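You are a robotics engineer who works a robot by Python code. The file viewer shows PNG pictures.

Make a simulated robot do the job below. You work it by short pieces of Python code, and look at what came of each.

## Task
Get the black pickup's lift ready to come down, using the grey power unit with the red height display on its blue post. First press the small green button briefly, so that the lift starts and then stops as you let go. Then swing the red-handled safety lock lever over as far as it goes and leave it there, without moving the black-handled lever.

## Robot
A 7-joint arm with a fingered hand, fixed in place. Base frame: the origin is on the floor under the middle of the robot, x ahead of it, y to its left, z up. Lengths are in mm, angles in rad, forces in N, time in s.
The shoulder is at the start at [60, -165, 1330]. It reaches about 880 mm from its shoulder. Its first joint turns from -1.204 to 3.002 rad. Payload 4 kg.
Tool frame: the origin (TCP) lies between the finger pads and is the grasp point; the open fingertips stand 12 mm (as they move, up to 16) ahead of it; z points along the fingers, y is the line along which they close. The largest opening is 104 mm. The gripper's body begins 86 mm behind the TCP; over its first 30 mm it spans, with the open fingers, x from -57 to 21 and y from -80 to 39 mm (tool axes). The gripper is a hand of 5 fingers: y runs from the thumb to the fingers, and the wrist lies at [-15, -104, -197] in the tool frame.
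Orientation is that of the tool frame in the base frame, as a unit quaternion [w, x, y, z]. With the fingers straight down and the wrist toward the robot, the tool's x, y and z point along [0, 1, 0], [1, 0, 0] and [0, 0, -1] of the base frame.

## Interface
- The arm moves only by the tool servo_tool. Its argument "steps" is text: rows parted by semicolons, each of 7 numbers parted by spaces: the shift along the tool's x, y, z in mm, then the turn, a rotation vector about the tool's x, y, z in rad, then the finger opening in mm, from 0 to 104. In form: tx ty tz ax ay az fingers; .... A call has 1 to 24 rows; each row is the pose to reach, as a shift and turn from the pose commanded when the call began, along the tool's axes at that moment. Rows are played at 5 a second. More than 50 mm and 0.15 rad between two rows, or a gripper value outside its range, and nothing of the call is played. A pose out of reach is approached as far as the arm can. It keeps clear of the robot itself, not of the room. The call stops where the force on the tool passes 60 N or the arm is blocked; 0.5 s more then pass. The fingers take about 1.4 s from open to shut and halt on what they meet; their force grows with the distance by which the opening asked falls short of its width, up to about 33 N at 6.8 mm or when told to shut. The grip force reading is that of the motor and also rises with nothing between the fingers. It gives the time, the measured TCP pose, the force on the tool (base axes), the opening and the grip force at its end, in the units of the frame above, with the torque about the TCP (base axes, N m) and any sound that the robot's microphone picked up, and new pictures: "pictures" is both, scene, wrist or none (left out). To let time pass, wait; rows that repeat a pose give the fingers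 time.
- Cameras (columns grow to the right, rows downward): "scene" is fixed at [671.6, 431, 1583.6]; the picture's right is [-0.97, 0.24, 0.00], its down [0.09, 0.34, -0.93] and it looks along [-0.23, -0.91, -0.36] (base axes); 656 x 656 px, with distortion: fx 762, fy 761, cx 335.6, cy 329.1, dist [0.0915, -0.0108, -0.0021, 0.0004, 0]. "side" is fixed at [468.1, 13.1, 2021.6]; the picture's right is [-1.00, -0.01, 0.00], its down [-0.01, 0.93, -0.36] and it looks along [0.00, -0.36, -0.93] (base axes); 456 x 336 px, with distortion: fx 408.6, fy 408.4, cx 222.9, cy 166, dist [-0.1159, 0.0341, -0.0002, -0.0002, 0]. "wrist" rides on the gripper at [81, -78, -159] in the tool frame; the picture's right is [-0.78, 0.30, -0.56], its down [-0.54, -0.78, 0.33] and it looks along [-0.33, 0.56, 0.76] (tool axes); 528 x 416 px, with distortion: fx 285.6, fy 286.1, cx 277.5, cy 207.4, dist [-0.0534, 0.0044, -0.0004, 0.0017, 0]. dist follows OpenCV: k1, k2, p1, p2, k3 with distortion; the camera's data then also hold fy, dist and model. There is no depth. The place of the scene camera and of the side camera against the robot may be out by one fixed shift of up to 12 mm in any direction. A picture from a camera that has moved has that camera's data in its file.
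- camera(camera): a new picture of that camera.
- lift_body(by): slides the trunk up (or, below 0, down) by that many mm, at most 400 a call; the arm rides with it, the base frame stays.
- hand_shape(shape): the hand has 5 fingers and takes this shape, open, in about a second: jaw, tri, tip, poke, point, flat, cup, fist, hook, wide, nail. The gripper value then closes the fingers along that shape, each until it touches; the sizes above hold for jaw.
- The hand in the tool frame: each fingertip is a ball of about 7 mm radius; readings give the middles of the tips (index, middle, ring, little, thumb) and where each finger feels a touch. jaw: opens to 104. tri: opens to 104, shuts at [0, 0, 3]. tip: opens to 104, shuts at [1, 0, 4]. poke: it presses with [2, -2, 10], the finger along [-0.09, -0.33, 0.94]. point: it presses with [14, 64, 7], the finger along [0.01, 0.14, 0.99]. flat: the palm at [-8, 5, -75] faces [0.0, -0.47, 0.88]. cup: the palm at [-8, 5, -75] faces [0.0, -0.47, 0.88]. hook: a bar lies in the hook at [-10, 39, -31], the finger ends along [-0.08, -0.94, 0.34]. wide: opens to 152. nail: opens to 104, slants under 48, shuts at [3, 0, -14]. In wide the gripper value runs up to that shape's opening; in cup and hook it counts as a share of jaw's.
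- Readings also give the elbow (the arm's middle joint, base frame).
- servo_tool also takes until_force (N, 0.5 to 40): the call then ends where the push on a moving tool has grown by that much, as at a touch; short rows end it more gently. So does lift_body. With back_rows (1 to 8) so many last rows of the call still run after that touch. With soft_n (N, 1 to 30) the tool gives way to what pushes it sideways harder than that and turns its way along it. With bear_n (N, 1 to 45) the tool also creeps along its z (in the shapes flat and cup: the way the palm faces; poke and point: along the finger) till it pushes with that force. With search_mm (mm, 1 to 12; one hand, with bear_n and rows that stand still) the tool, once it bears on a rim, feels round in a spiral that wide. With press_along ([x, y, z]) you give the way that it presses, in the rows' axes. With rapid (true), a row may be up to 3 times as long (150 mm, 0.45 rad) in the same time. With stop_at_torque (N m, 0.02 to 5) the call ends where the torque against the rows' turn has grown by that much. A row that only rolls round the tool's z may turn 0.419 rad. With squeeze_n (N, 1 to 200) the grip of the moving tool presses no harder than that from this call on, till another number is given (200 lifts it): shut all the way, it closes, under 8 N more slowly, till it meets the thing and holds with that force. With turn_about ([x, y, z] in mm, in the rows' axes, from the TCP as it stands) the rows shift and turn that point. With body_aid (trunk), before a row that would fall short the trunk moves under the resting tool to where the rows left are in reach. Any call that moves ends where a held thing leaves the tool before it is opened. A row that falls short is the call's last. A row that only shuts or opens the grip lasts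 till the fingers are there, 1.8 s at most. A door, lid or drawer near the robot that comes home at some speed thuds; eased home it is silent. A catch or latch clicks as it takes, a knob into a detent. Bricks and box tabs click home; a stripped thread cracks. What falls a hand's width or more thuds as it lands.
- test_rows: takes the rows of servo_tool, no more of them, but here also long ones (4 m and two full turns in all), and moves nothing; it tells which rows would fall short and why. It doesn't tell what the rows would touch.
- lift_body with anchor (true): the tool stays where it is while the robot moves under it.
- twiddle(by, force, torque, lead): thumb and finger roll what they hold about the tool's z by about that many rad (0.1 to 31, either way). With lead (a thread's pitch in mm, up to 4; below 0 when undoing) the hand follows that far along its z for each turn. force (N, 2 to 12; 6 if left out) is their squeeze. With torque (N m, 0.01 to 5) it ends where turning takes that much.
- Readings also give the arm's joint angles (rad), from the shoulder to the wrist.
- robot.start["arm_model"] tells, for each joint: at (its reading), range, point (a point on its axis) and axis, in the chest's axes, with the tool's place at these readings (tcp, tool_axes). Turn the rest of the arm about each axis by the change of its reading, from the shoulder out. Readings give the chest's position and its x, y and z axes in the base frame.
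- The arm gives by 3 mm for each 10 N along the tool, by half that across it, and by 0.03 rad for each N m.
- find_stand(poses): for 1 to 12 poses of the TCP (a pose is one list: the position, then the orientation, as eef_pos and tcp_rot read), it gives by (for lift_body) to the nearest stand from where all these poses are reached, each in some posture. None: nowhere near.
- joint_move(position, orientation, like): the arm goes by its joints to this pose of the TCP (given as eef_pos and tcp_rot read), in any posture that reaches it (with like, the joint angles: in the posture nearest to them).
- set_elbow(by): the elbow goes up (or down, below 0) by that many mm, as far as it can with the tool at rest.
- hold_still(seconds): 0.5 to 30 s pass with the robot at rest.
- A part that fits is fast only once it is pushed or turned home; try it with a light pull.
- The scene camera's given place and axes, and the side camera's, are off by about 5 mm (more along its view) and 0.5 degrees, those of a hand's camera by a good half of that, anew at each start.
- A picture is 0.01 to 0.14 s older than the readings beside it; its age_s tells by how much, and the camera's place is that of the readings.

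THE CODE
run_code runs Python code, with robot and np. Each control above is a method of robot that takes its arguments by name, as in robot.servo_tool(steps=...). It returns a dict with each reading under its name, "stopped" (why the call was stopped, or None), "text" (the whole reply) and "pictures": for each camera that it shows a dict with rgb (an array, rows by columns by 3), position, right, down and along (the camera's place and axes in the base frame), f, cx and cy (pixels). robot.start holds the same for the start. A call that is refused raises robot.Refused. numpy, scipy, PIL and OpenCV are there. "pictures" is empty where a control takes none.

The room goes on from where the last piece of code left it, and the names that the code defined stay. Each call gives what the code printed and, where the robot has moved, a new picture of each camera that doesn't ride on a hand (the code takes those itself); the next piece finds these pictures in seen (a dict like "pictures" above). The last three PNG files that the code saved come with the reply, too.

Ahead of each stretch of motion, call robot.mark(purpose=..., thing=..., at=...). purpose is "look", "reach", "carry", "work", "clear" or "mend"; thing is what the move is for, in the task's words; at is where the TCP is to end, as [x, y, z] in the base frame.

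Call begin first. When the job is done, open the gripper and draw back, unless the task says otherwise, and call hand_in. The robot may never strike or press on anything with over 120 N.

Request:
begin()

```text
The code runs in /workdir/runs/start0.
clock: 0.0
eef_pos: [262.3, -369.6, 1427.8]
tcp_rot: [-0.001, 0.708, 0.706, 0.001]
ft_force: [-0.4, -0.9, -1.0]
moment: [0.01, -0.01, -0.02]
gripper_width: 103.6
grip_force: 0.1
shape: jaw
fingertips: [[6.0, 58.2, 3.0], [-11.0, 58.7, 3.8], [-27.5, 59.5, 0.3], [-43.0, 56.7, -19.0], [0.0, -59.0, 2.1]]
joint angles: [1.278, 1.681, -0.099, 2.046, 1.918, -1.995, 0.508]
elbow: [34.8, -506.2, 1360.1]
trunk travel left (down, up): [-825.0, 85.0]
chest position: [1.1, -5.2, 1329.1]
chest axes: [[1.0, -0.0002, -0.0004], [0.0002, 1.0, 0.0039], [0.0004, -0.0039, 1.0]]
at 0 s; pictures: scene, side
```

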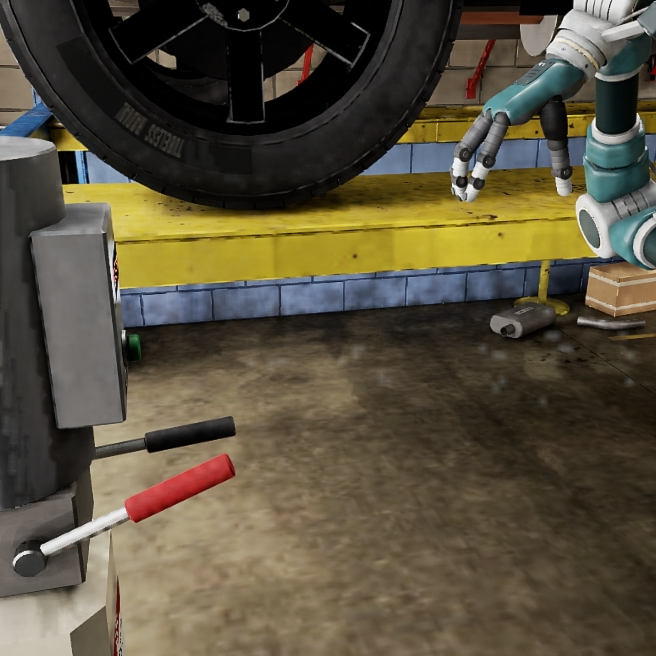

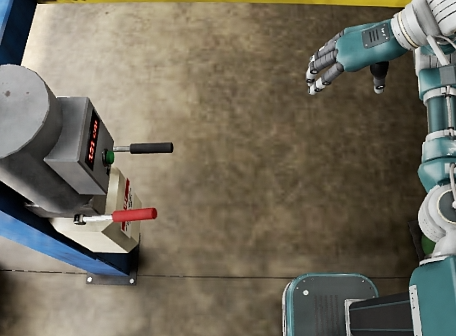

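```python
from PIL import Image
import cv2
print(robot.start.keys())
for k,v in robot.start.items():
    if k not in ('pictures','text'): print(k, v)
P0=robot.start['pictures']
for k,v in P0.items():
    print(k,{a:b for a,b in v.items() if a!='rgb'})
w=robot.camera(camera='wrist')
print(w.keys())
W0=w['pictures']['wrist']
print({a:b for a,b in W0.items() if a!='rgb'})
def save(pic,name,box=None,s=3):
    im=Image.fromarray(pic['rgb'])
    if box: im=im.crop(box)
    im=im.resize((int(im.width*s),int(im.height*s)),Image.LANCZOS); im.save(name)
save(P0['scene'],'a.png',(0,180,300,656),3)
save(P0['side'],'b.png',(0,50,200,300),5)
save(W0,'c.png',None,2)
```

```text
dict_keys(['stopped', 'text', 'clock', 'eef_pos', 'tcp_rot', 'ft_force', 'moment', 'gripper_width', 'grip_force', 'shape', 'fingertips', 'joint angles', 'elbow', 'trunk travel left (down, up)', 'chest position', 'chest axes', 'pictures', 'arm_model'])
stopped None
clock 0.0
eef_pos [262.3, -369.6, 1427.8]
tcp_rot [-0.001, 0.708, 0.706, 0.001]
ft_force [-0.4, -0.9, -1.0]
moment [0.01, -0.01, -0.02]
gripper_width 103.6
grip_force 0.1
shape jaw
fingertips [[6.0, 58.2, 3.0], [-11.0, 58.7, 3.8], [-27.5, 59.5, 0.3], [-43.0, 56.7, -19.0], [0.0, -59.0, 2.1]]
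joint angles [1.278, 1.681, -0.099, 2.046, 1.918, -1.995, 0.508]
elbow [34.8, -506.2, 1360.1]
trunk travel left (down, up) [-825.0, 85.0]
chest position [1.1, -5.2, 1329.1]
chest axes [[1.0, -0.0002, -0.0004], [0.0002, 1.0, 0.0039], [0.0004, -0.0039, 1.0]]
arm_model {'at': [1.27828, 1.68145, -0.09948, 2.0457, 1.91812, -1.99509, 0.50876], 'range': [[-1.15192, 2.96706], [-0.40143, 2.56563], [-2.56563, 2.56563], [0.03491, 2.51327], [-2.86234, 2.86234], [-2.00713, 2.00713], [-3.00197, 3.00197]], 'point': [[59.4, -89.8, 0.3], [59.4, -159.8, 0.6], [48.6, -261.1, 4.2], [31.1, -497.8, 31.2], [72.4, -469.7, 122.8], [156.6, -372.2, 298.2], [189.8, -372.4, 254.3]], 'axis': [[0.0, -1.0, 0.0039], [-0.288, -0.0038, -0.9576], [-0.1058, -0.9937, 0.0357], [-0.9184, 0.1114, 0.3795], [0.3873, 0.4479, 0.8058], [0.388, -0.8721, 0.2982], [0.6027, -0.0047, -0.7979]], 'slides': [False, False, False, False, False, False, False], 'tcp': [261.3, -358.3, 101.0], 'tool_axes': [[0.0007, 1.0, -0.0054], [1.0, -0.0007, 0.0011], [0.0011, -0.0054, -1.0]]}
scene {'position': array([ 671.6,  431. , 1583.6]), 'right': array([-0.9706,  0.2409,  0.    ]), 'down': array([ 0.0855,  0.3447, -0.9348]), 'along': array([-0.2252, -0.9073, -0.3551]), 'f': 762.0, 'cx': 335.6, 'cy': 329.1, 'fy': 761.0, 'dist': array([ 0.0915, -0.0108, -0.0021,  0.0004,  0.    ]), 'model': 'radial', 'age_s': 0.109}
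wrist {'position': array([ 183.9, -287.9, 1586.6]), 'right': array([ 0.2945, -0.7781,  0.5549]), 'down': array([-0.7773, -0.5327, -0.3345]), 'along': array([ 0.5559, -0.3329, -0.7617]), 'f': 285.6, 'cx': 277.5, 'cy': 207.4, 'fy': 286.1, 'dist': array([-0.0534,  0.0044, -0.0004,  0.0017,  0.    ]), 'model': 'radial', 'age_s': 0.114}
side {'position': array([ 468.1,   13.1, 2021.6]), 'right': array([-0.9999, -0.012 ,  0.    ]), 'down': array([-0.0112,  0.931 , -0.3647]), 'along': array([ 0.0044, -0.3647, -0.9311]), 'f': 408.6, 'cx': 222.9, 'cy': 166.0, 'fy': 408.4, 'dist': array([-0.1159,  0.0341, -0.0002, -0.0002,  0.    ]), 'model': 'radial', 'age_s': 0.119}
dict_keys(['stopped', 'text', 'taken', 'pictures'])
{'position': array([ 183.9, -287.9, 1586.6]), 'right': array([ 0.2945, -0.7781,  0.5549]), 'down': array([-0.7773, -0.5327, -0.3345]), 'along': array([ 0.5559, -0.3329, -0.7617]), 'f': 285.6, 'cx': 277.5, 'cy': 207.4, 'fy': 286.1, 'dist': array([-0.0534,  0.0044, -0.0004,  0.0017,  0.    ]), 'model': 'radial', 'age_s': 0.114}
at 0 s; pictures: a.png, b.png, c.png
```

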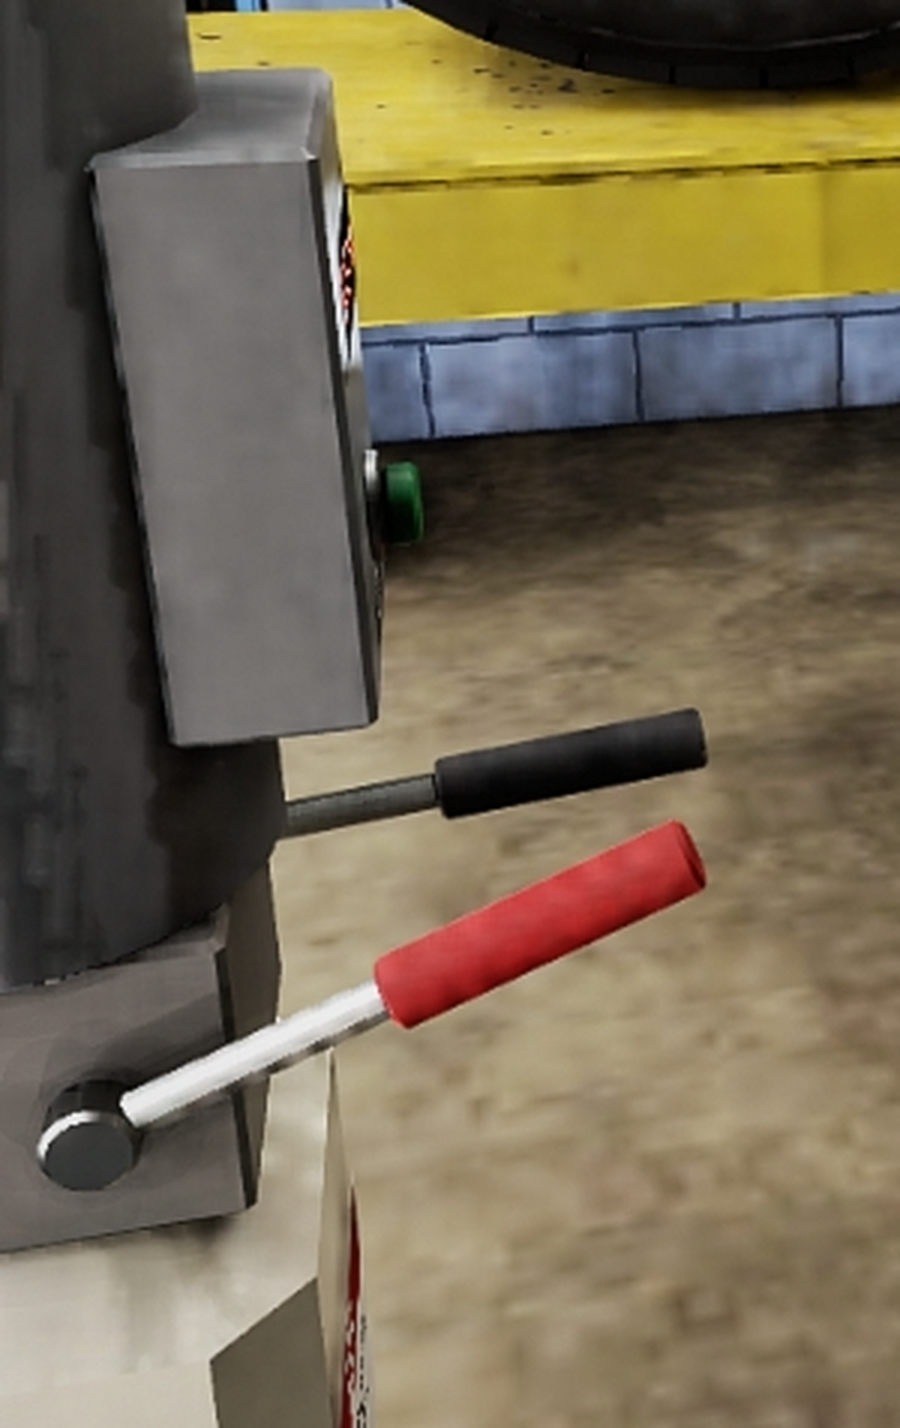

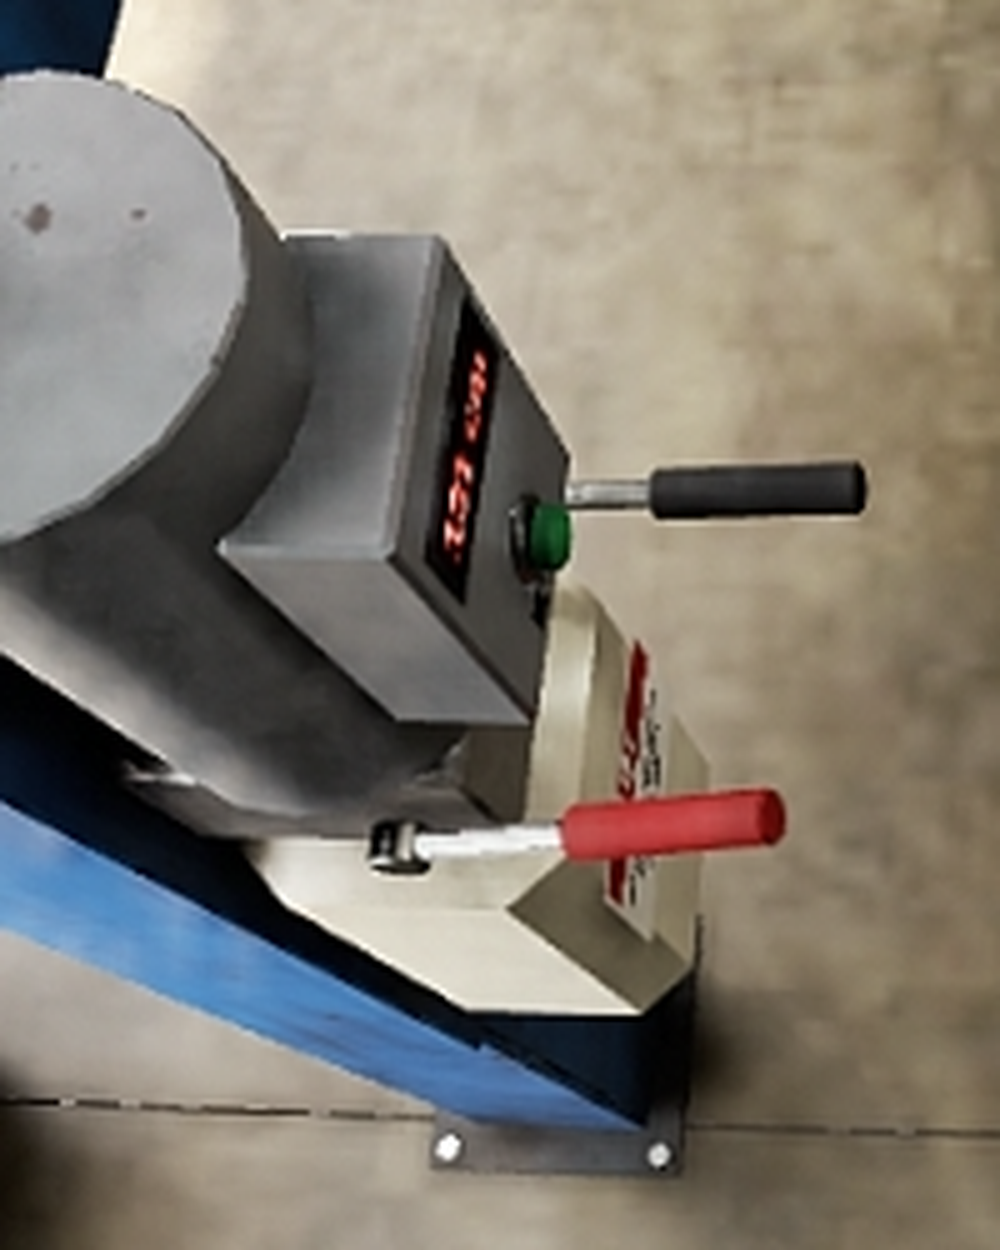

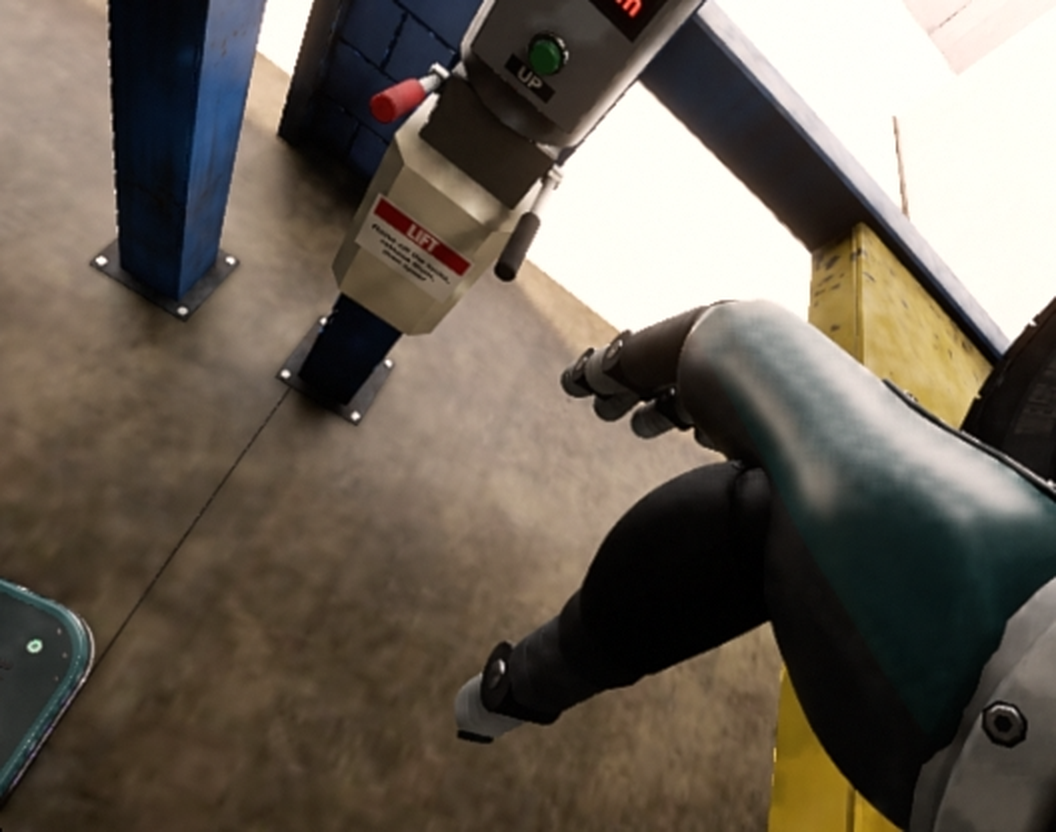

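```python
from scipy.spatial.transform import Rotation as Rot
def ray(pic,uv):
    K=np.array([[pic['f'],0,pic['cx']],[0,pic['fy'],pic['cy']],[0,0,1.]])
    p=cv2.undistortPoints(np.array([[uv]],float),K,np.array(pic['dist'],float))[0,0]
    d=p[0]*np.array(pic['right'])+p[1]*np.array(pic['down'])+np.array(pic['along'])
    return np.array(pic['position'],float),d/np.linalg.norm(d)
def proj(pic,X):
    R=np.array([pic['right'],pic['down'],pic['along']]);q=(np.atleast_2d(X)-pic['position'])@R.T
    K=np.array([[pic['f'],0,pic['cx']],[0,pic['fy'],pic['cy']],[0,0,1.]])
    return cv2.projectPoints(q.astype(float),np.zeros(3),np.zeros(3),K,np.array(pic['dist'],float))[0][:,0]
def tri(obs):
    A=np.zeros((3,3));b=np.zeros(3);rs=[ray(p,uv) for p,uv in obs]
    for o,d in rs:
        M=np.eye(3)-np.outer(d,d);A+=M;b+=M@o
    X=np.linalg.solve(A,b)
    return X,[round(float(np.linalg.norm(np.cross(X-o,d))),1) for o,d in rs]
S=P0['scene'];D=P0['side']
def A(u,v):return (u/3-.5+0,v/3-.5+180)
def B(u,v):return (u/5-.5,v/5-.5+50)
def C(u,v):return (u/2-.5,v/2-.5)
pts={'button':[A(418,502),B(562,537),C(544,58)],
'redtip':[A(690,855),B(772,816),C(383,108)],
'redbase':[A(390,992),B(566,833),None],
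'pivot':[A(87,1150),B(397,862),None],
'blacktip':[A(700,737),B(860,488),C(506,270)],
'blackbase':[A(442,788),B(653,494),C(530,219)],
'boxTL':[A(312,158),B(390,555),None],
'boxTR':[A(325,72),B(440,237),None],
'boxBL':[A(372,722),B(530,720),None],
'boxTLback':[A(92,165),B(222,548),None],
}
for k,(a,b,c) in pts.items():
    X,e=tri([(S,a),(D,b)]);print(k,X.round(1),e,end=' | ')
    if c: X,e=tri([(S,a),(D,b),(W0,c)]);print(X.round(1),e,end='')
    print()
save(W0,'c.png',(160,0,360,180),6)
save(S,'a.png',(420,60,656,260),4)
save(D,'b.png',(290,0,456,120),6)
R0=Rot.from_quat(np.roll(robot.start['tcp_rot'],-1)).as_matrix()
tips=np.array(robot.start['fingertips'])@R0.T+robot.start['eef_pos']
print(tips)
print((proj(S,tips)+.5-[420,60])*4)
print((proj(D,tips)+.5-[290,0])*6)
print((proj(W0,tips)+.5)*2)
```

```text
button [ 688.4 -285.9 1301.5] [2.8, 2.8] | [ 687.9 -277.9 1310.7] [5.5, 6.3, 5.3]
redtip [ 615.  -201.3 1208.3] [2.5, 2.5] | [ 615.4 -193.  1218.7] [4.9, 6.8, 4.7]
redbase [ 708.8 -200.7 1174.7] [1.8, 1.8] | 
pivot [ 796.6 -195.1 1138.4] [3.5, 3.5] | 
blacktip [ 594.1 -370.8 1159.7] [2.6, 2.6] | [ 595.6 -362.1 1170.1] [4.8, 6.4, 5.1]
blackbase [ 692.4 -370.4 1151. ] [2.3, 2.3] | [ 692.1 -361.1 1161.2] [4.3, 6.3, 4.3]
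boxTL [ 705.1 -225.8 1430. ] [3.2, 3.2] | 
boxTR [ 704.6 -341.8 1431. ] [3.1, 3.1] | 
boxBL [ 706.7 -226.7 1253.9] [2.5, 2.5] | 
boxTLback [ 761.4 -227.5 1430.1] [3.6, 3.6] | 
[[ 320.51675219 -363.75620015 1424.81675219]
 [ 320.96866306 -380.75521545 1423.96866306]
 [ 321.72196995 -397.26724744 1427.42196995]
 [ 318.87805686 -412.81379931 1446.67805686]
 [ 203.30024447 -369.42715769 1425.70024447]]
[[199.32083926 521.54785272]
 [173.70295098 513.95593709]
 [149.60095302 491.95418276]
 [142.38319123 415.54271313]
 [573.97415756 493.40214077]]
[[133.68891881 537.87192148]
 [127.08902825 489.0100122 ]
 [122.52034387 434.16240705]
 [141.18345782 350.24994522]
 [533.14969328 528.69690228]]
[[580.14065584 386.0542273 ]
 [611.3265604  409.16167519]
 [647.03811885 426.47328981]
 [707.39115292 437.32380354]
 [485.70789464 704.22275289]]
at 0 s; pictures: c.png, a.png, b.png
```

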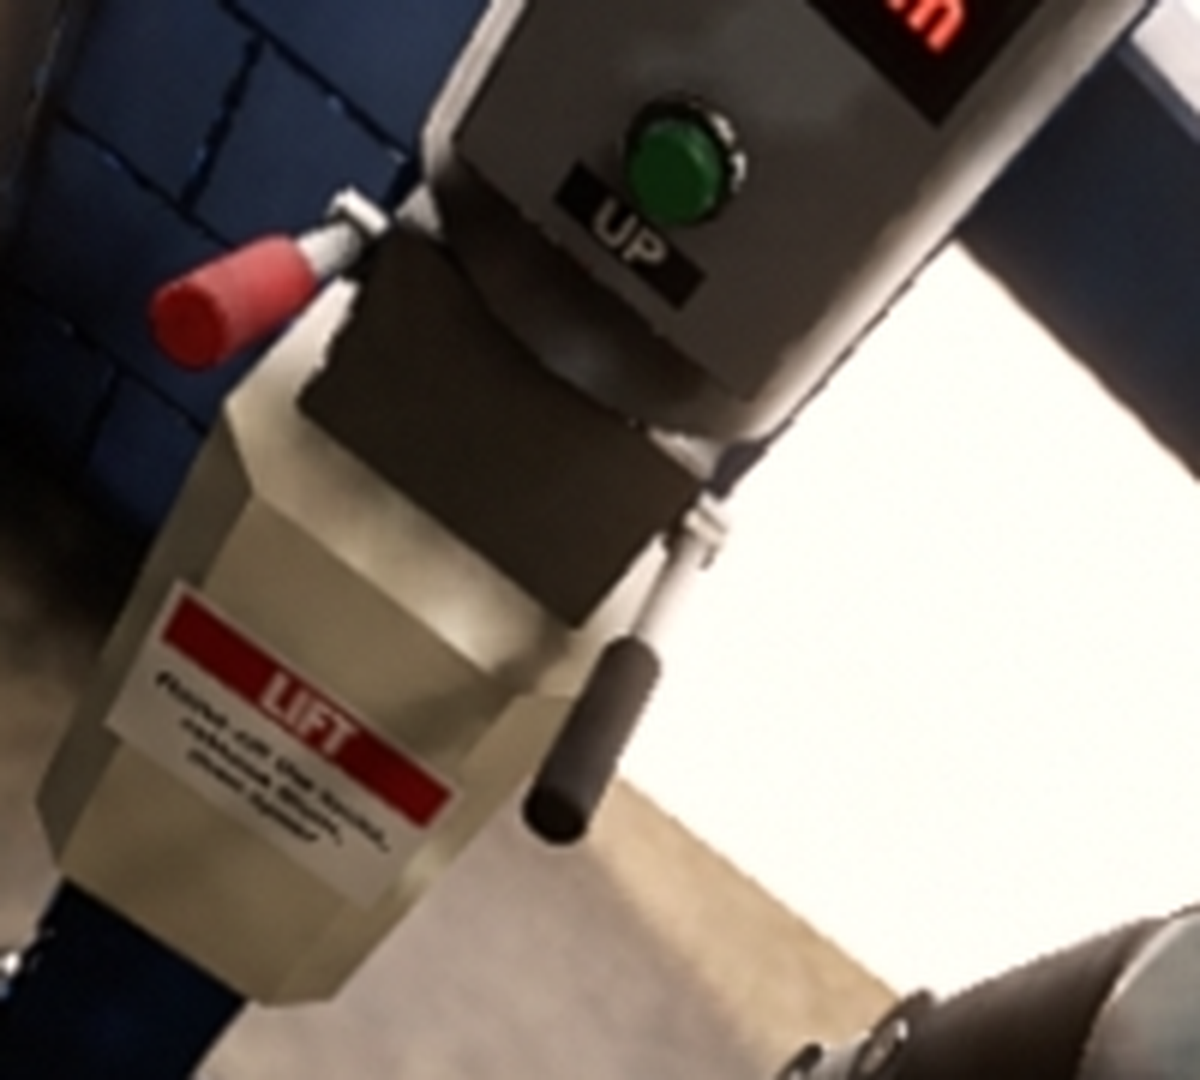

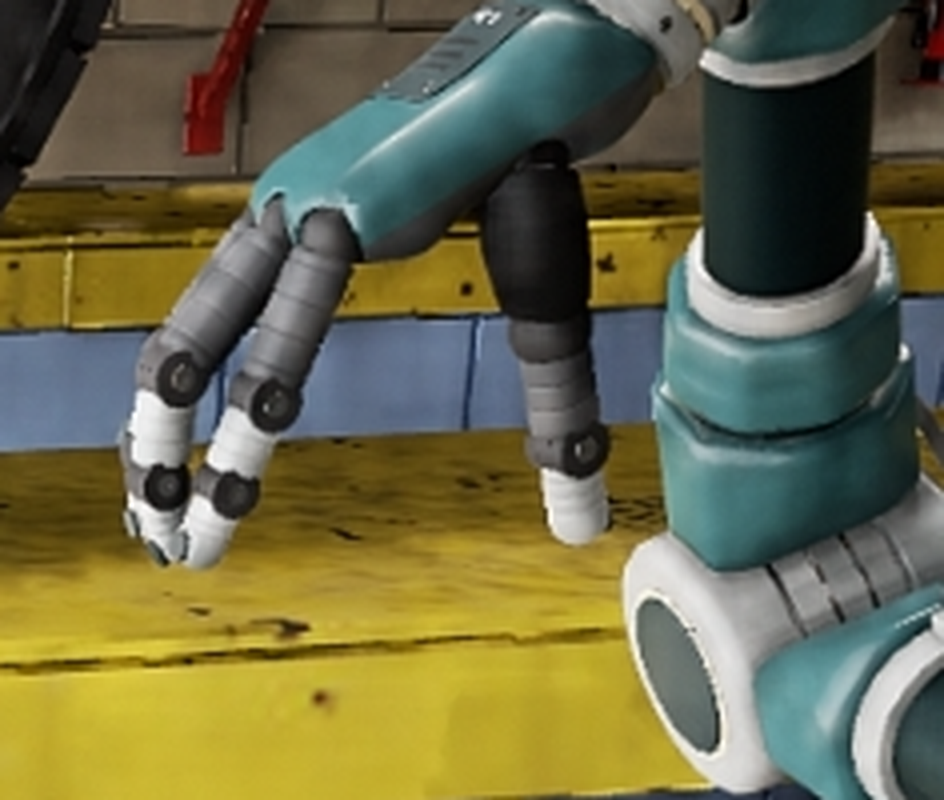

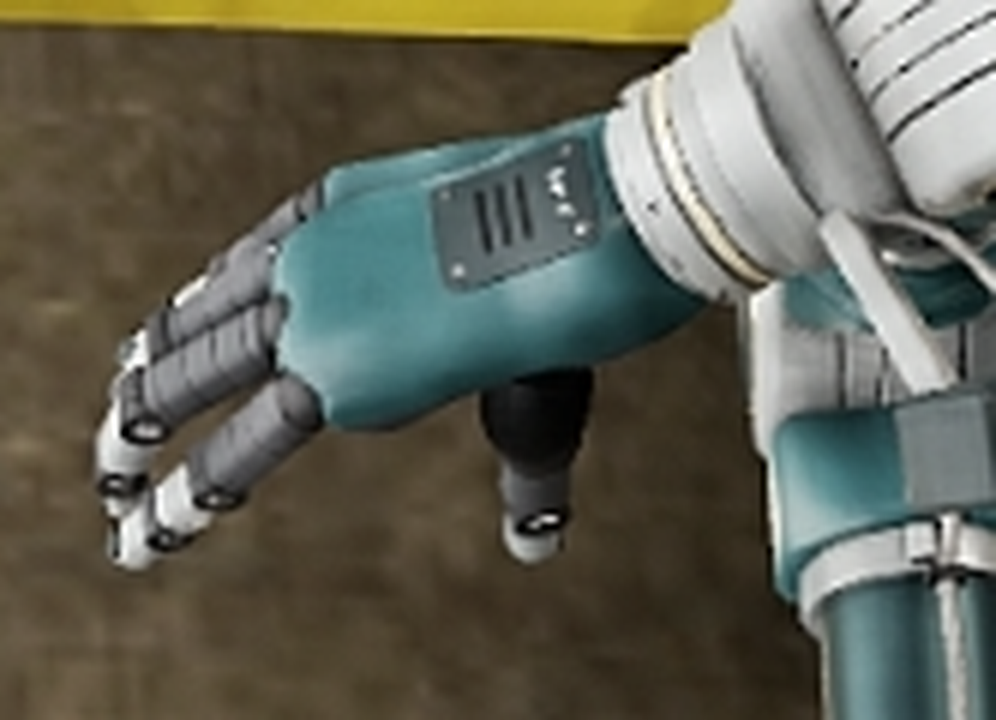

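```python
o,d=ray(W0,((672/6-.5+160),(176/6-.5)));print('button by wrist',o+d*(688-o[0])/d[0])
o,d=ray(W0,((188/6-.5+160),(323/6-.5)));print('redtip by wrist',o+d*(615-o[0])/d[0])
o,d=ray(W0,((555/6-.5+160),(815/6-.5)));print('blacktip by wrist',o+d*(594-o[0])/d[0])
for k,(a,b) in {'tankcorner':[A(316,1278),B(655,938)],'tank2':[A(212,1362),B(512,910)],'valveBL':[A(248,1208),B(510,822)]}.items():
    print(k,tri([(S,a),(D,b)]))
def Rp(deg):
    a=np.radians(deg); z=np.array([np.cos(a),0,-np.sin(a)]); x=np.array([0,1.,0]); return np.c_[x,np.cross(z,x),z]
def quat(R): return np.roll(Rot.from_matrix(R).as_quat(),1).tolist()
def pose(r): return np.array(r['eef_pos'],float),Rot.from_quat(np.roll(r['tcp_rot'],-1)).as_matrix()
def rows(cur,ps):
    p0,R0=cur;out=[]
    for p,R,g in ps:
        out.append(' '.join('%.4f'%v for v in [*(R0.T@(p-p0)),*Rot.from_matrix(R0.T@R).as_rotvec(),g]))
    return '; '.join(out)
def line(a,b,n,g0,g1=None):
    g1=g0 if g1 is None else g1
    rv=Rot.from_matrix(a[1].T@b[1]).as_rotvec();out=[]
    for i in range(1,n+1):
        t=i/n;s=t*t*(3-2*t)
        out.append((a[0]+(b[0]-a[0])*s,a[1]@Rot.from_rotvec(rv*s).as_matrix(),g0+(g1-g0)*s))
    return out
BTN=np.array([688,-284,1310.]);PIV=np.array([796,-200,1146.]);TIP=np.array([14,64,7.])
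def lev(deg,r=168): 
    a=np.radians(deg);return PIV+r*np.array([-np.cos(a),0,np.sin(a)])
Rb=Rp(28)
cur=pose(robot.start)
ps=[(BTN-[60,0,0]-Rb@TIP,Rb,104),(BTN+[8,0,0]-Rb@TIP,Rb,104),(lev(21,240),Rp(21),104)]+[(lev(a),Rp(a),104) for a in (21,0,-15,-30,-45)]
print(robot.test_rows(steps=rows(cur,ps))['text'])
print(robot.find_stand(poses=[list(p)+quat(R) for p,R,g in ps])['text'])
ps2=ps[:4]+[(lev(a),Rp(a),104) for a in (40,60,80)]
print(robot.test_rows(steps=rows(cur,ps2))['text'])
```

```text
button by wrist [ 688.         -276.46200717 1315.91503624]
redtip by wrist [ 615.         -190.32630124 1224.02819678]
blacktip by wrist [ 594.         -360.40672202 1175.98244708]
tankcorner (array([ 712.74139431, -177.1540211 , 1085.41141499]), [27.0, 27.0])
tank2 (array([ 768.59137425, -192.54292941, 1054.9897452 ]), [5.0, 5.0])
valveBL (array([ 761.3170429 , -228.19562954, 1084.16456505]), [1.1, 1.1])
would fall short: row 8 (row 8: joint 7 at its end (1 is at the shoulder); short by 45.0 mm and 0.279 rad; the last pose is in reach with the trunk moved by -250.0 mm; with body_aid the robot looks for a place from which the rows are in reach)
fingertips at the last pose, as now bent (base frame): [[638.0, -192.0, 1073.0], [638.0, -209.0, 1074.0], [636.0, -226.0, 1071.0], [624.0, -241.0, 1056.0], [720.0, -197.0, 989.0]]
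by: -400.0
every row is in reach
fingertips at the last pose, as now bent (base frame): [[824.0, -191.0, 1321.0], [826.0, -208.0, 1320.0], [825.0, -225.0, 1324.0], [820.0, -240.0, 1342.0], [709.0, -197.0, 1302.0]]
at 0 s; pictures: scene, side
```

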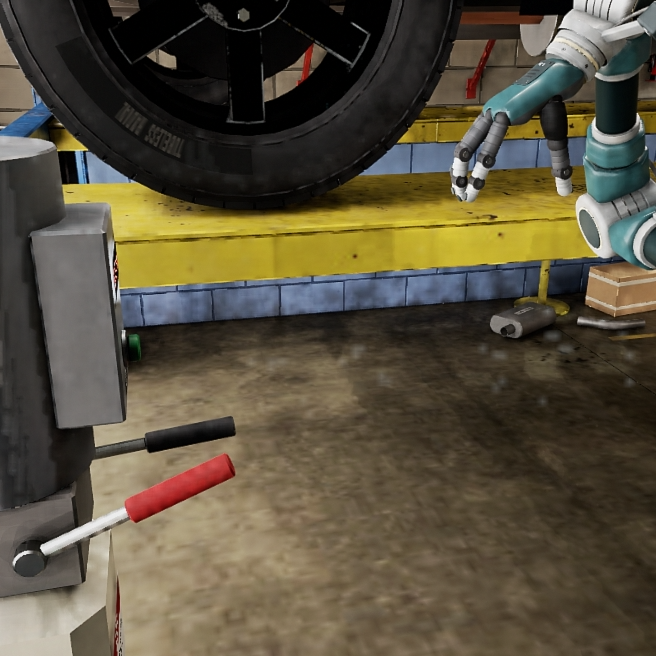

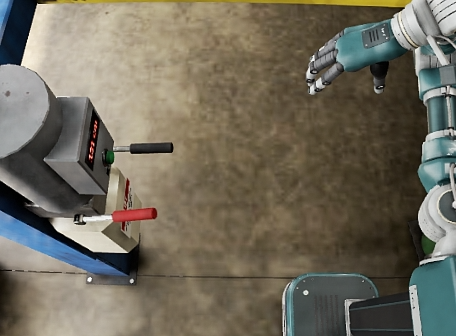

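```python
for dz in (100,170,250):
    sh=np.array([0,0,dz])
    a=[(p+sh,R,g) for p,R,g in ps]+[(lev(-60)+sh,Rp(-60),104)]
    print(dz,robot.test_rows(steps=rows(cur,a))['text'].split('\n')[0])
    a=[(p+sh,R,g) for p,R,g in ps2]
    print(dz,'up',robot.test_rows(steps=rows(cur,a))['text'].split('\n')[0])
```

```text
100 would fall short: row 8, 9 (row 8: joint 7 at its end (1 is at the shoulder); short by 16.0 mm and 0.105 rad; the last pose is in reach with the trunk moved by -300.0 mm; with body_aid the robot looks for a place from which the rows are in reach)
100 up every row is in reach
170 would fall short: row 9 (row 9: joint 7 at its end (1 is at the shoulder); short by 42.0 mm and 0.262 rad; the last pose is in reach with the trunk moved by -250.0 mm; with body_aid the robot looks for a place from which the rows are in reach)
170 up every row is in reach
250 would fall short: row 7, 8, 9 (row 7: joint 1, 2, 6 at its end (1 is at the shoulder); short by 31.0 mm and 0.192 rad; the last pose is in reach with the trunk moved by -150.0 mm; with body_aid the robot looks for a place from which the rows are in reach)
250 up would fall short: row 7 (row 7: joint 2 at its end (1 is at the shoulder); short by 49.0 mm and 0.279 rad; no clear posture reaches the last pose from here; it does with the tool turned by [0.0, -0.524, 0.0] rad about the base axes; with body_aid the robot looks for a place from which the rows are in reach)
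at 0 s; pictures: scene, side
```

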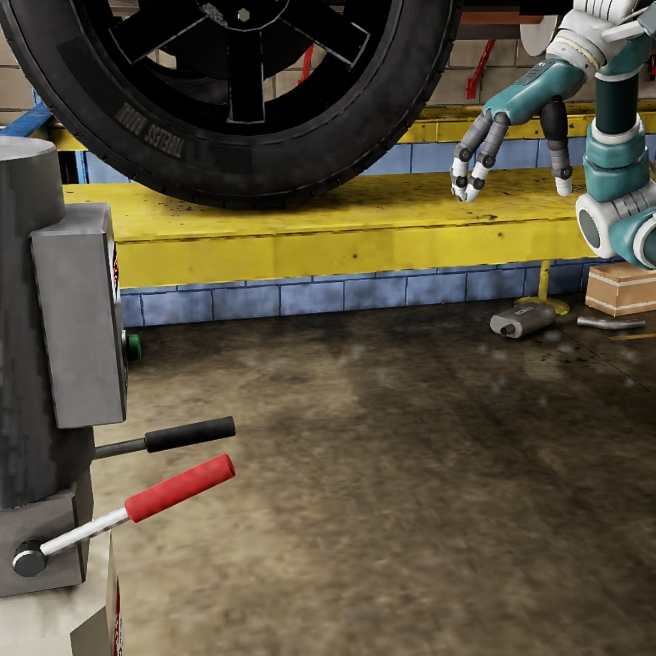

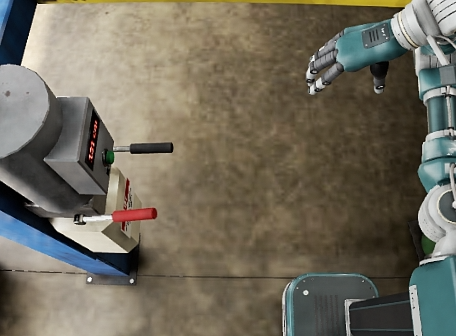

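```python
BTN=np.array([688,-280,1313.])
pre=BTN-[55,0,0]-Rb@TIP
robot.mark(purpose='reach',thing='small green button',at=pre.round().tolist())
r=robot.hand_shape(shape='point');print(r['text'])
r=robot.lift_body(by=-165);print(r['text'])
cur=pose(r)
st=rows(cur,line(cur,(pre,Rb),13,104))
t=robot.test_rows(steps=st)['text'];print(t)
if t.startswith('every'):
    r=robot.servo_tool(steps=st,pictures='wrist');print(r['text'])
    W1=r['pictures']['wrist'];save(W1,'c.png',None,2)
```

```text
clock: 1.6
eef_pos: [261.7, -369.5, 1427.9]
tcp_rot: [-0.001, 0.708, 0.706, 0.001]
ft_force: [0.2, -0.2, 0.8]
moment: [-0.01, 0.0, -0.01]
gripper_width: 0.1
grip_force: 0.1
shape: point
fingertips: [[13.6, 65.9, -2.0], [-10.5, -7.8, -51.8], [-25.4, -10.4, -58.7], [-37.9, -10.5, -60.4], [17.6, 31.8, -25.3]]
joint angles: [1.285, 1.682, -0.105, 2.046, 1.92, -1.995, 0.508]
elbow: [29.9, -504.7, 1358.4]
trunk travel left (down, up): [-825.0, 85.0]
chest position: [0.9, -5.3, 1329.1]
chest axes: [[1.0, 0.0, -0.0003], [0.0, 1.0, 0.0039], [0.0003, -0.0039, 1.0]]
clock: 4.2
eef_pos: [263.0, -369.2, 1263.7]
tcp_rot: [-0.001, 0.708, 0.706, 0.001]
ft_force: [-0.2, 0.2, -0.2]
moment: [0.01, 0.01, -0.02]
gripper_width: 95.8
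grip_force: 0.0
shape: point
fingertips: [[14.5, 62.5, 0.2], [-9.8, -7.6, -58.2], [-25.3, -9.4, -62.5], [-37.4, -10.2, -67.2], [17.9, 31.8, -27.0]]
joint angles: [1.337, 1.676, -0.155, 2.051, 1.913, -1.998, 0.511]
elbow: [34.5, -502.4, 1194.2]
trunk travel left (down, up): [-660.0, 250.0]
chest position: [1.5, -4.1, 1167.4]
chest axes: [[1.0, 0.0, -0.0004], [0.0, 1.0, 0.0038], [0.0004, -0.0038, 1.0]]
every row is in reach
fingertips at the last pose, as now bent (base frame): [[626.0, -277.0, 1317.0], [542.0, -302.0, 1282.0], [536.0, -317.0, 1282.0], [532.0, -329.0, 1284.0], [587.0, -273.0, 1301.0]]
clock: 7.3
eef_pos: [595.7, -291.1, 1259.7]
tcp_rot: [0.366, 0.605, 0.606, 0.365]
ft_force: [0.0, 0.5, 0.7]
moment: [-0.03, 0.01, 0.01]
gripper_width: 95.8
grip_force: 0.0
shape: point
fingertips: [[14.5, 62.5, 0.2], [-9.8, -7.6, -58.2], [-25.3, -9.4, -62.5], [-37.4, -10.2, -67.2], [17.9, 31.8, -27.0]]
joint angles: [1.014, 1.319, -0.611, 2.136, 0.318, -0.784, 1.126]
elbow: [147.3, -490.7, 1125.8]
joints allow a turn about the tool's z of: [1.396, -0.349]
trunk travel left (down, up): [-660.0, 250.0]
chest position: [2.1, -4.8, 1164.7]
chest axes: [[1.0, 0.0, -0.0017], [0.0, 1.0, 0.0036], [0.0017, -0.0036, 1.0]]
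at 7 s; pictures: scene, side, c.png
```

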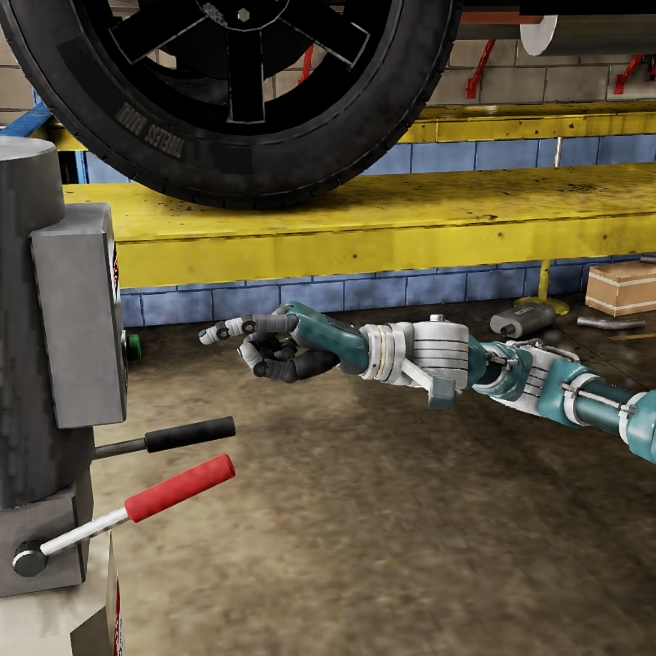

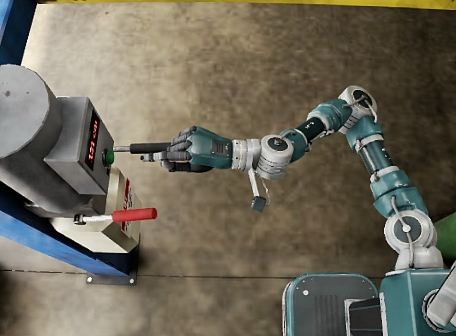

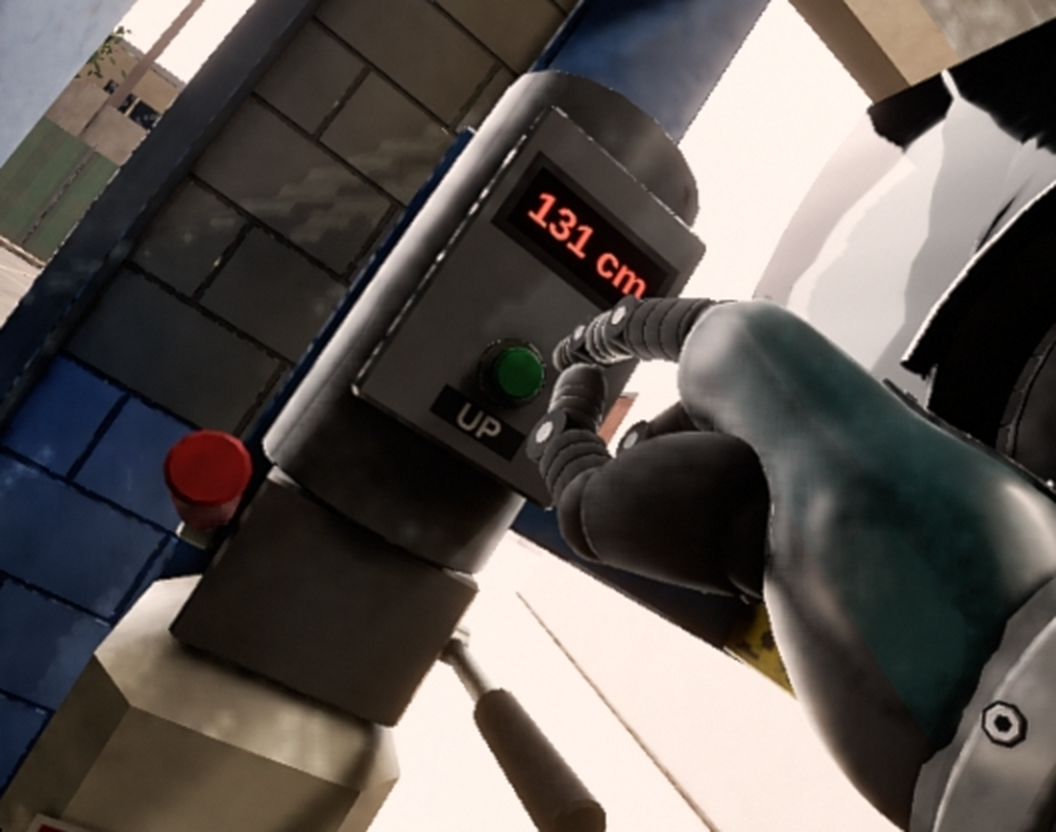

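```python
S1=seen['scene'];D1=seen['side']
save(W1,'c.png',(220,130,340,240),8)
save(S1,'a.png',(100,290,280,400),6)
save(W1,'b.png',(50,190,270,416),5)
p,R=pose(r);tips=np.array(r['fingertips'])@R.T+p
print(tips[[0,4]])
print((proj(S1,tips[[0,4]])+.5-[100,290])*6)
print((proj(W1,tips[[0,4]])+.5-[220,130])*8)
print(W1['position'])
b0=((672/6-.5+160),(176/6-.5));b1=C(519,373)
print('button',tri([(W0,b0),(W1,b1)]),tri([(W1,b1),(S,pts['button'][0])]),tri([(W1,b1),(D,pts['button'][1])]))
t0=((188/6-.5+160),(323/6-.5));t1=C(207,466)
print('red',tri([(W0,t0),(W1,t1)]),tri([(W1,t1),(S,pts['redtip'][0])]),tri([(W1,t1),(D,pts['redtip'][1])]))
for x in (683,688,693):
    o,d=ray(W1,b1);print(o+d*(x-o[0])/d[0])
o,d=ray(W1,t1);print(o+d*(615-o[0])/d[0])
```

```text
[[ 624.98714348 -276.47880357 1314.88173467]
 [ 586.61523347 -273.12535319 1300.38204873]]
[[649.42697427 257.80096631]
 [890.86980569 326.49315008]]
[[516.29026927 409.09283457]
 [569.78586861 526.35509248]]
[ 418.4 -209.7 1264.4]
button (array([ 693.33927625, -277.74808979, 1312.35815282]), [1.5, 1.5]) (array([ 690.0762615 , -277.24975657, 1308.71599042]), [2.7, 2.7]) (array([ 683.08048933, -278.91828876, 1310.87756403]), [2.3, 2.3])
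red (array([ 622.7048545 , -189.91455396, 1217.2961353 ]), [1.4, 1.4]) (array([ 618.67629079, -190.90428682, 1216.78682265]), [1.3, 1.3]) (array([ 609.80113202, -194.79900853, 1220.77859494]), [2.5, 2.5])
[ 683.         -276.61306193 1310.0700825 ]
[ 688.         -277.87748109 1310.93308482]
[ 693.         -279.14190025 1311.79608713]
[ 615.         -191.93595192 1218.80020489]
at 7 s; pictures: c.png, a.png, b.png
```

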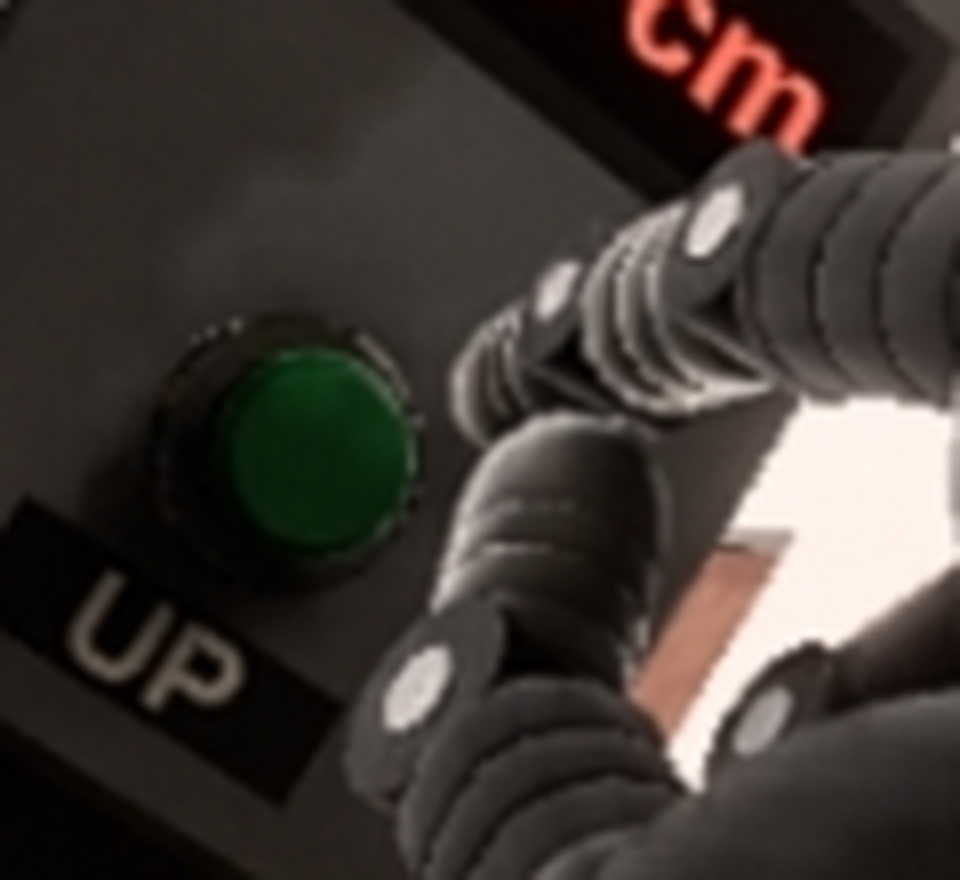

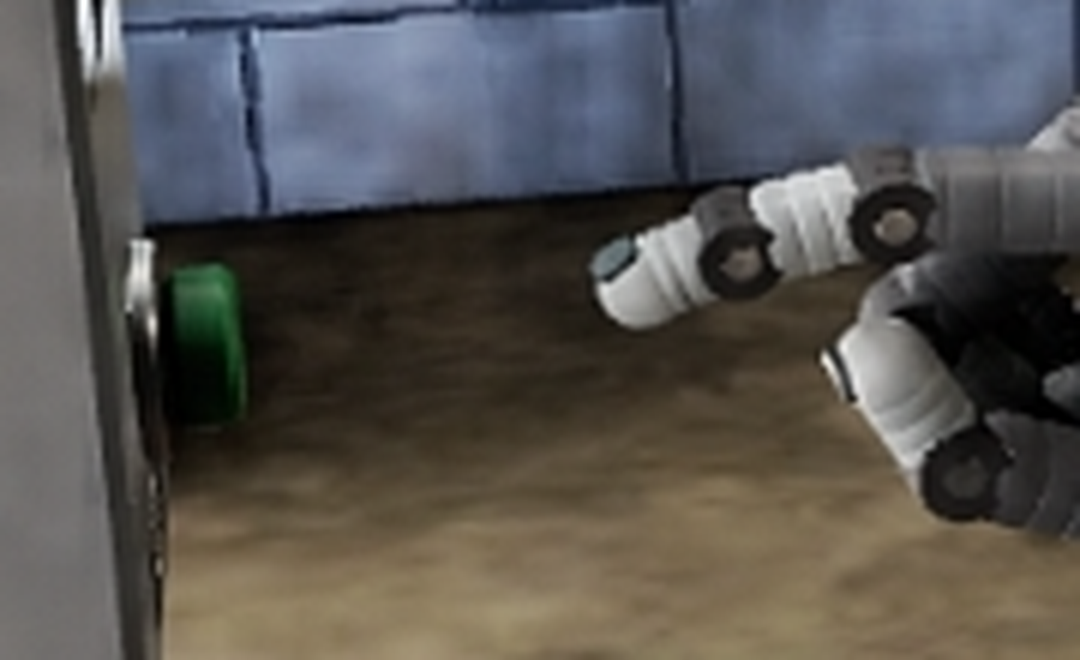

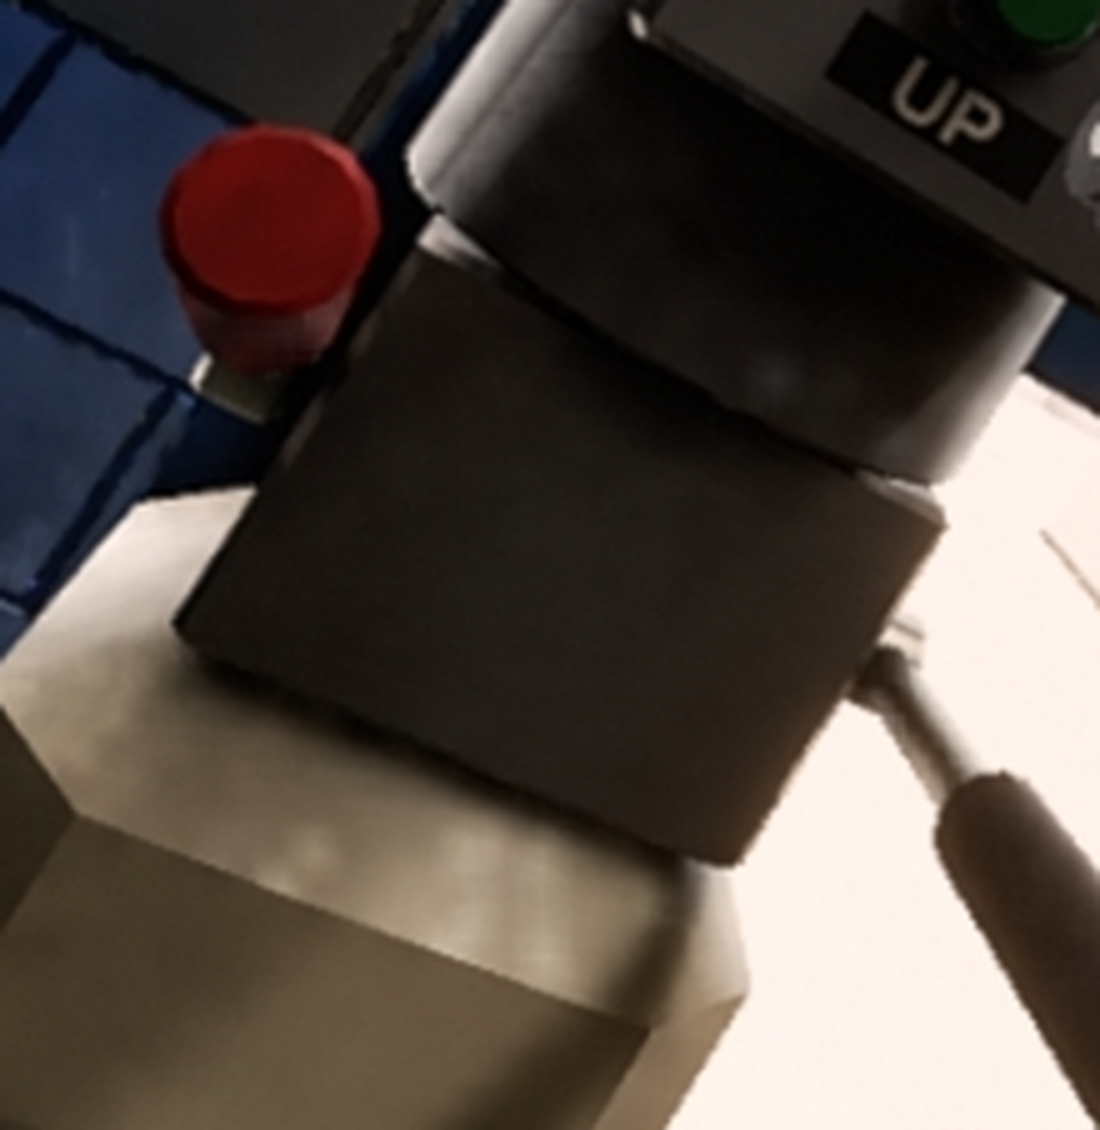

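```python
BTN=np.array([688,-280,1310.5]);ball=np.array([14.5,62.5,0.2])
touch=BTN-[7,0,0]-Rb@ball
robot.mark(purpose='reach',thing='small green button',at=(touch-[9,0,0]).round().tolist())
cur=pose(r);near=(touch-[9,0,0],Rb)
r=robot.servo_tool(steps=rows(cur,line(cur,near,4,104)));print(r['eef_pos'],r['ft_force'],r['clock'])
robot.mark(purpose='work',thing='small green button',at=(touch+[5,0,0]).round().tolist())
cur=pose(r)
ex=np.array([1.,0,0])
ds=list(np.arange(2.5,25.1,2.5));ds+= [25,25,17,0,-20,-32]
r=robot.servo_tool(steps=rows(cur,[(near[0]+ex*d,Rb,104) for d in ds]),until_force=9,back_rows=6,pictures='wrist');print(r['text'])
W2=r['pictures']['wrist'];save(W2,'c.png',None,2)
```

```text
[643.4, -293.4, 1257.7] [0.1, -0.2, 0.0] 9.1
clock: 13.2
eef_pos: [602.2, -295.4, 1252.4]
tcp_rot: [0.363, 0.607, 0.607, 0.364]
ft_force: [-0.3, -0.1, 0.0]
moment: [-0.01, 0.01, -0.01]
gripper_width: 0.0
grip_force: 0.0
shape: point
fingertips: [[12.9, 63.1, 0.1], [-9.8, -7.6, -58.2], [-25.3, -9.4, -62.5], [-37.4, -10.2, -67.2], [17.9, 31.8, -27.0]]
joint angles: [1.004, 1.318, -0.616, 2.117, 0.309, -0.761, 1.133]
elbow: [150.5, -494.0, 1127.9]
joints allow a turn about the tool's z of: [2.094, -0.349]
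a touch in row 9; it went on from row 11
trunk travel left (down, up): [-659.0, 251.0]
chest position: [2.3, -4.4, 1164.4]
chest axes: [[1.0, 0.0, -0.0017], [0.0, 1.0, 0.0036], [0.0017, -0.0036, 1.0]]
heard: click
at 13 s; pictures: scene, side, c.png
```

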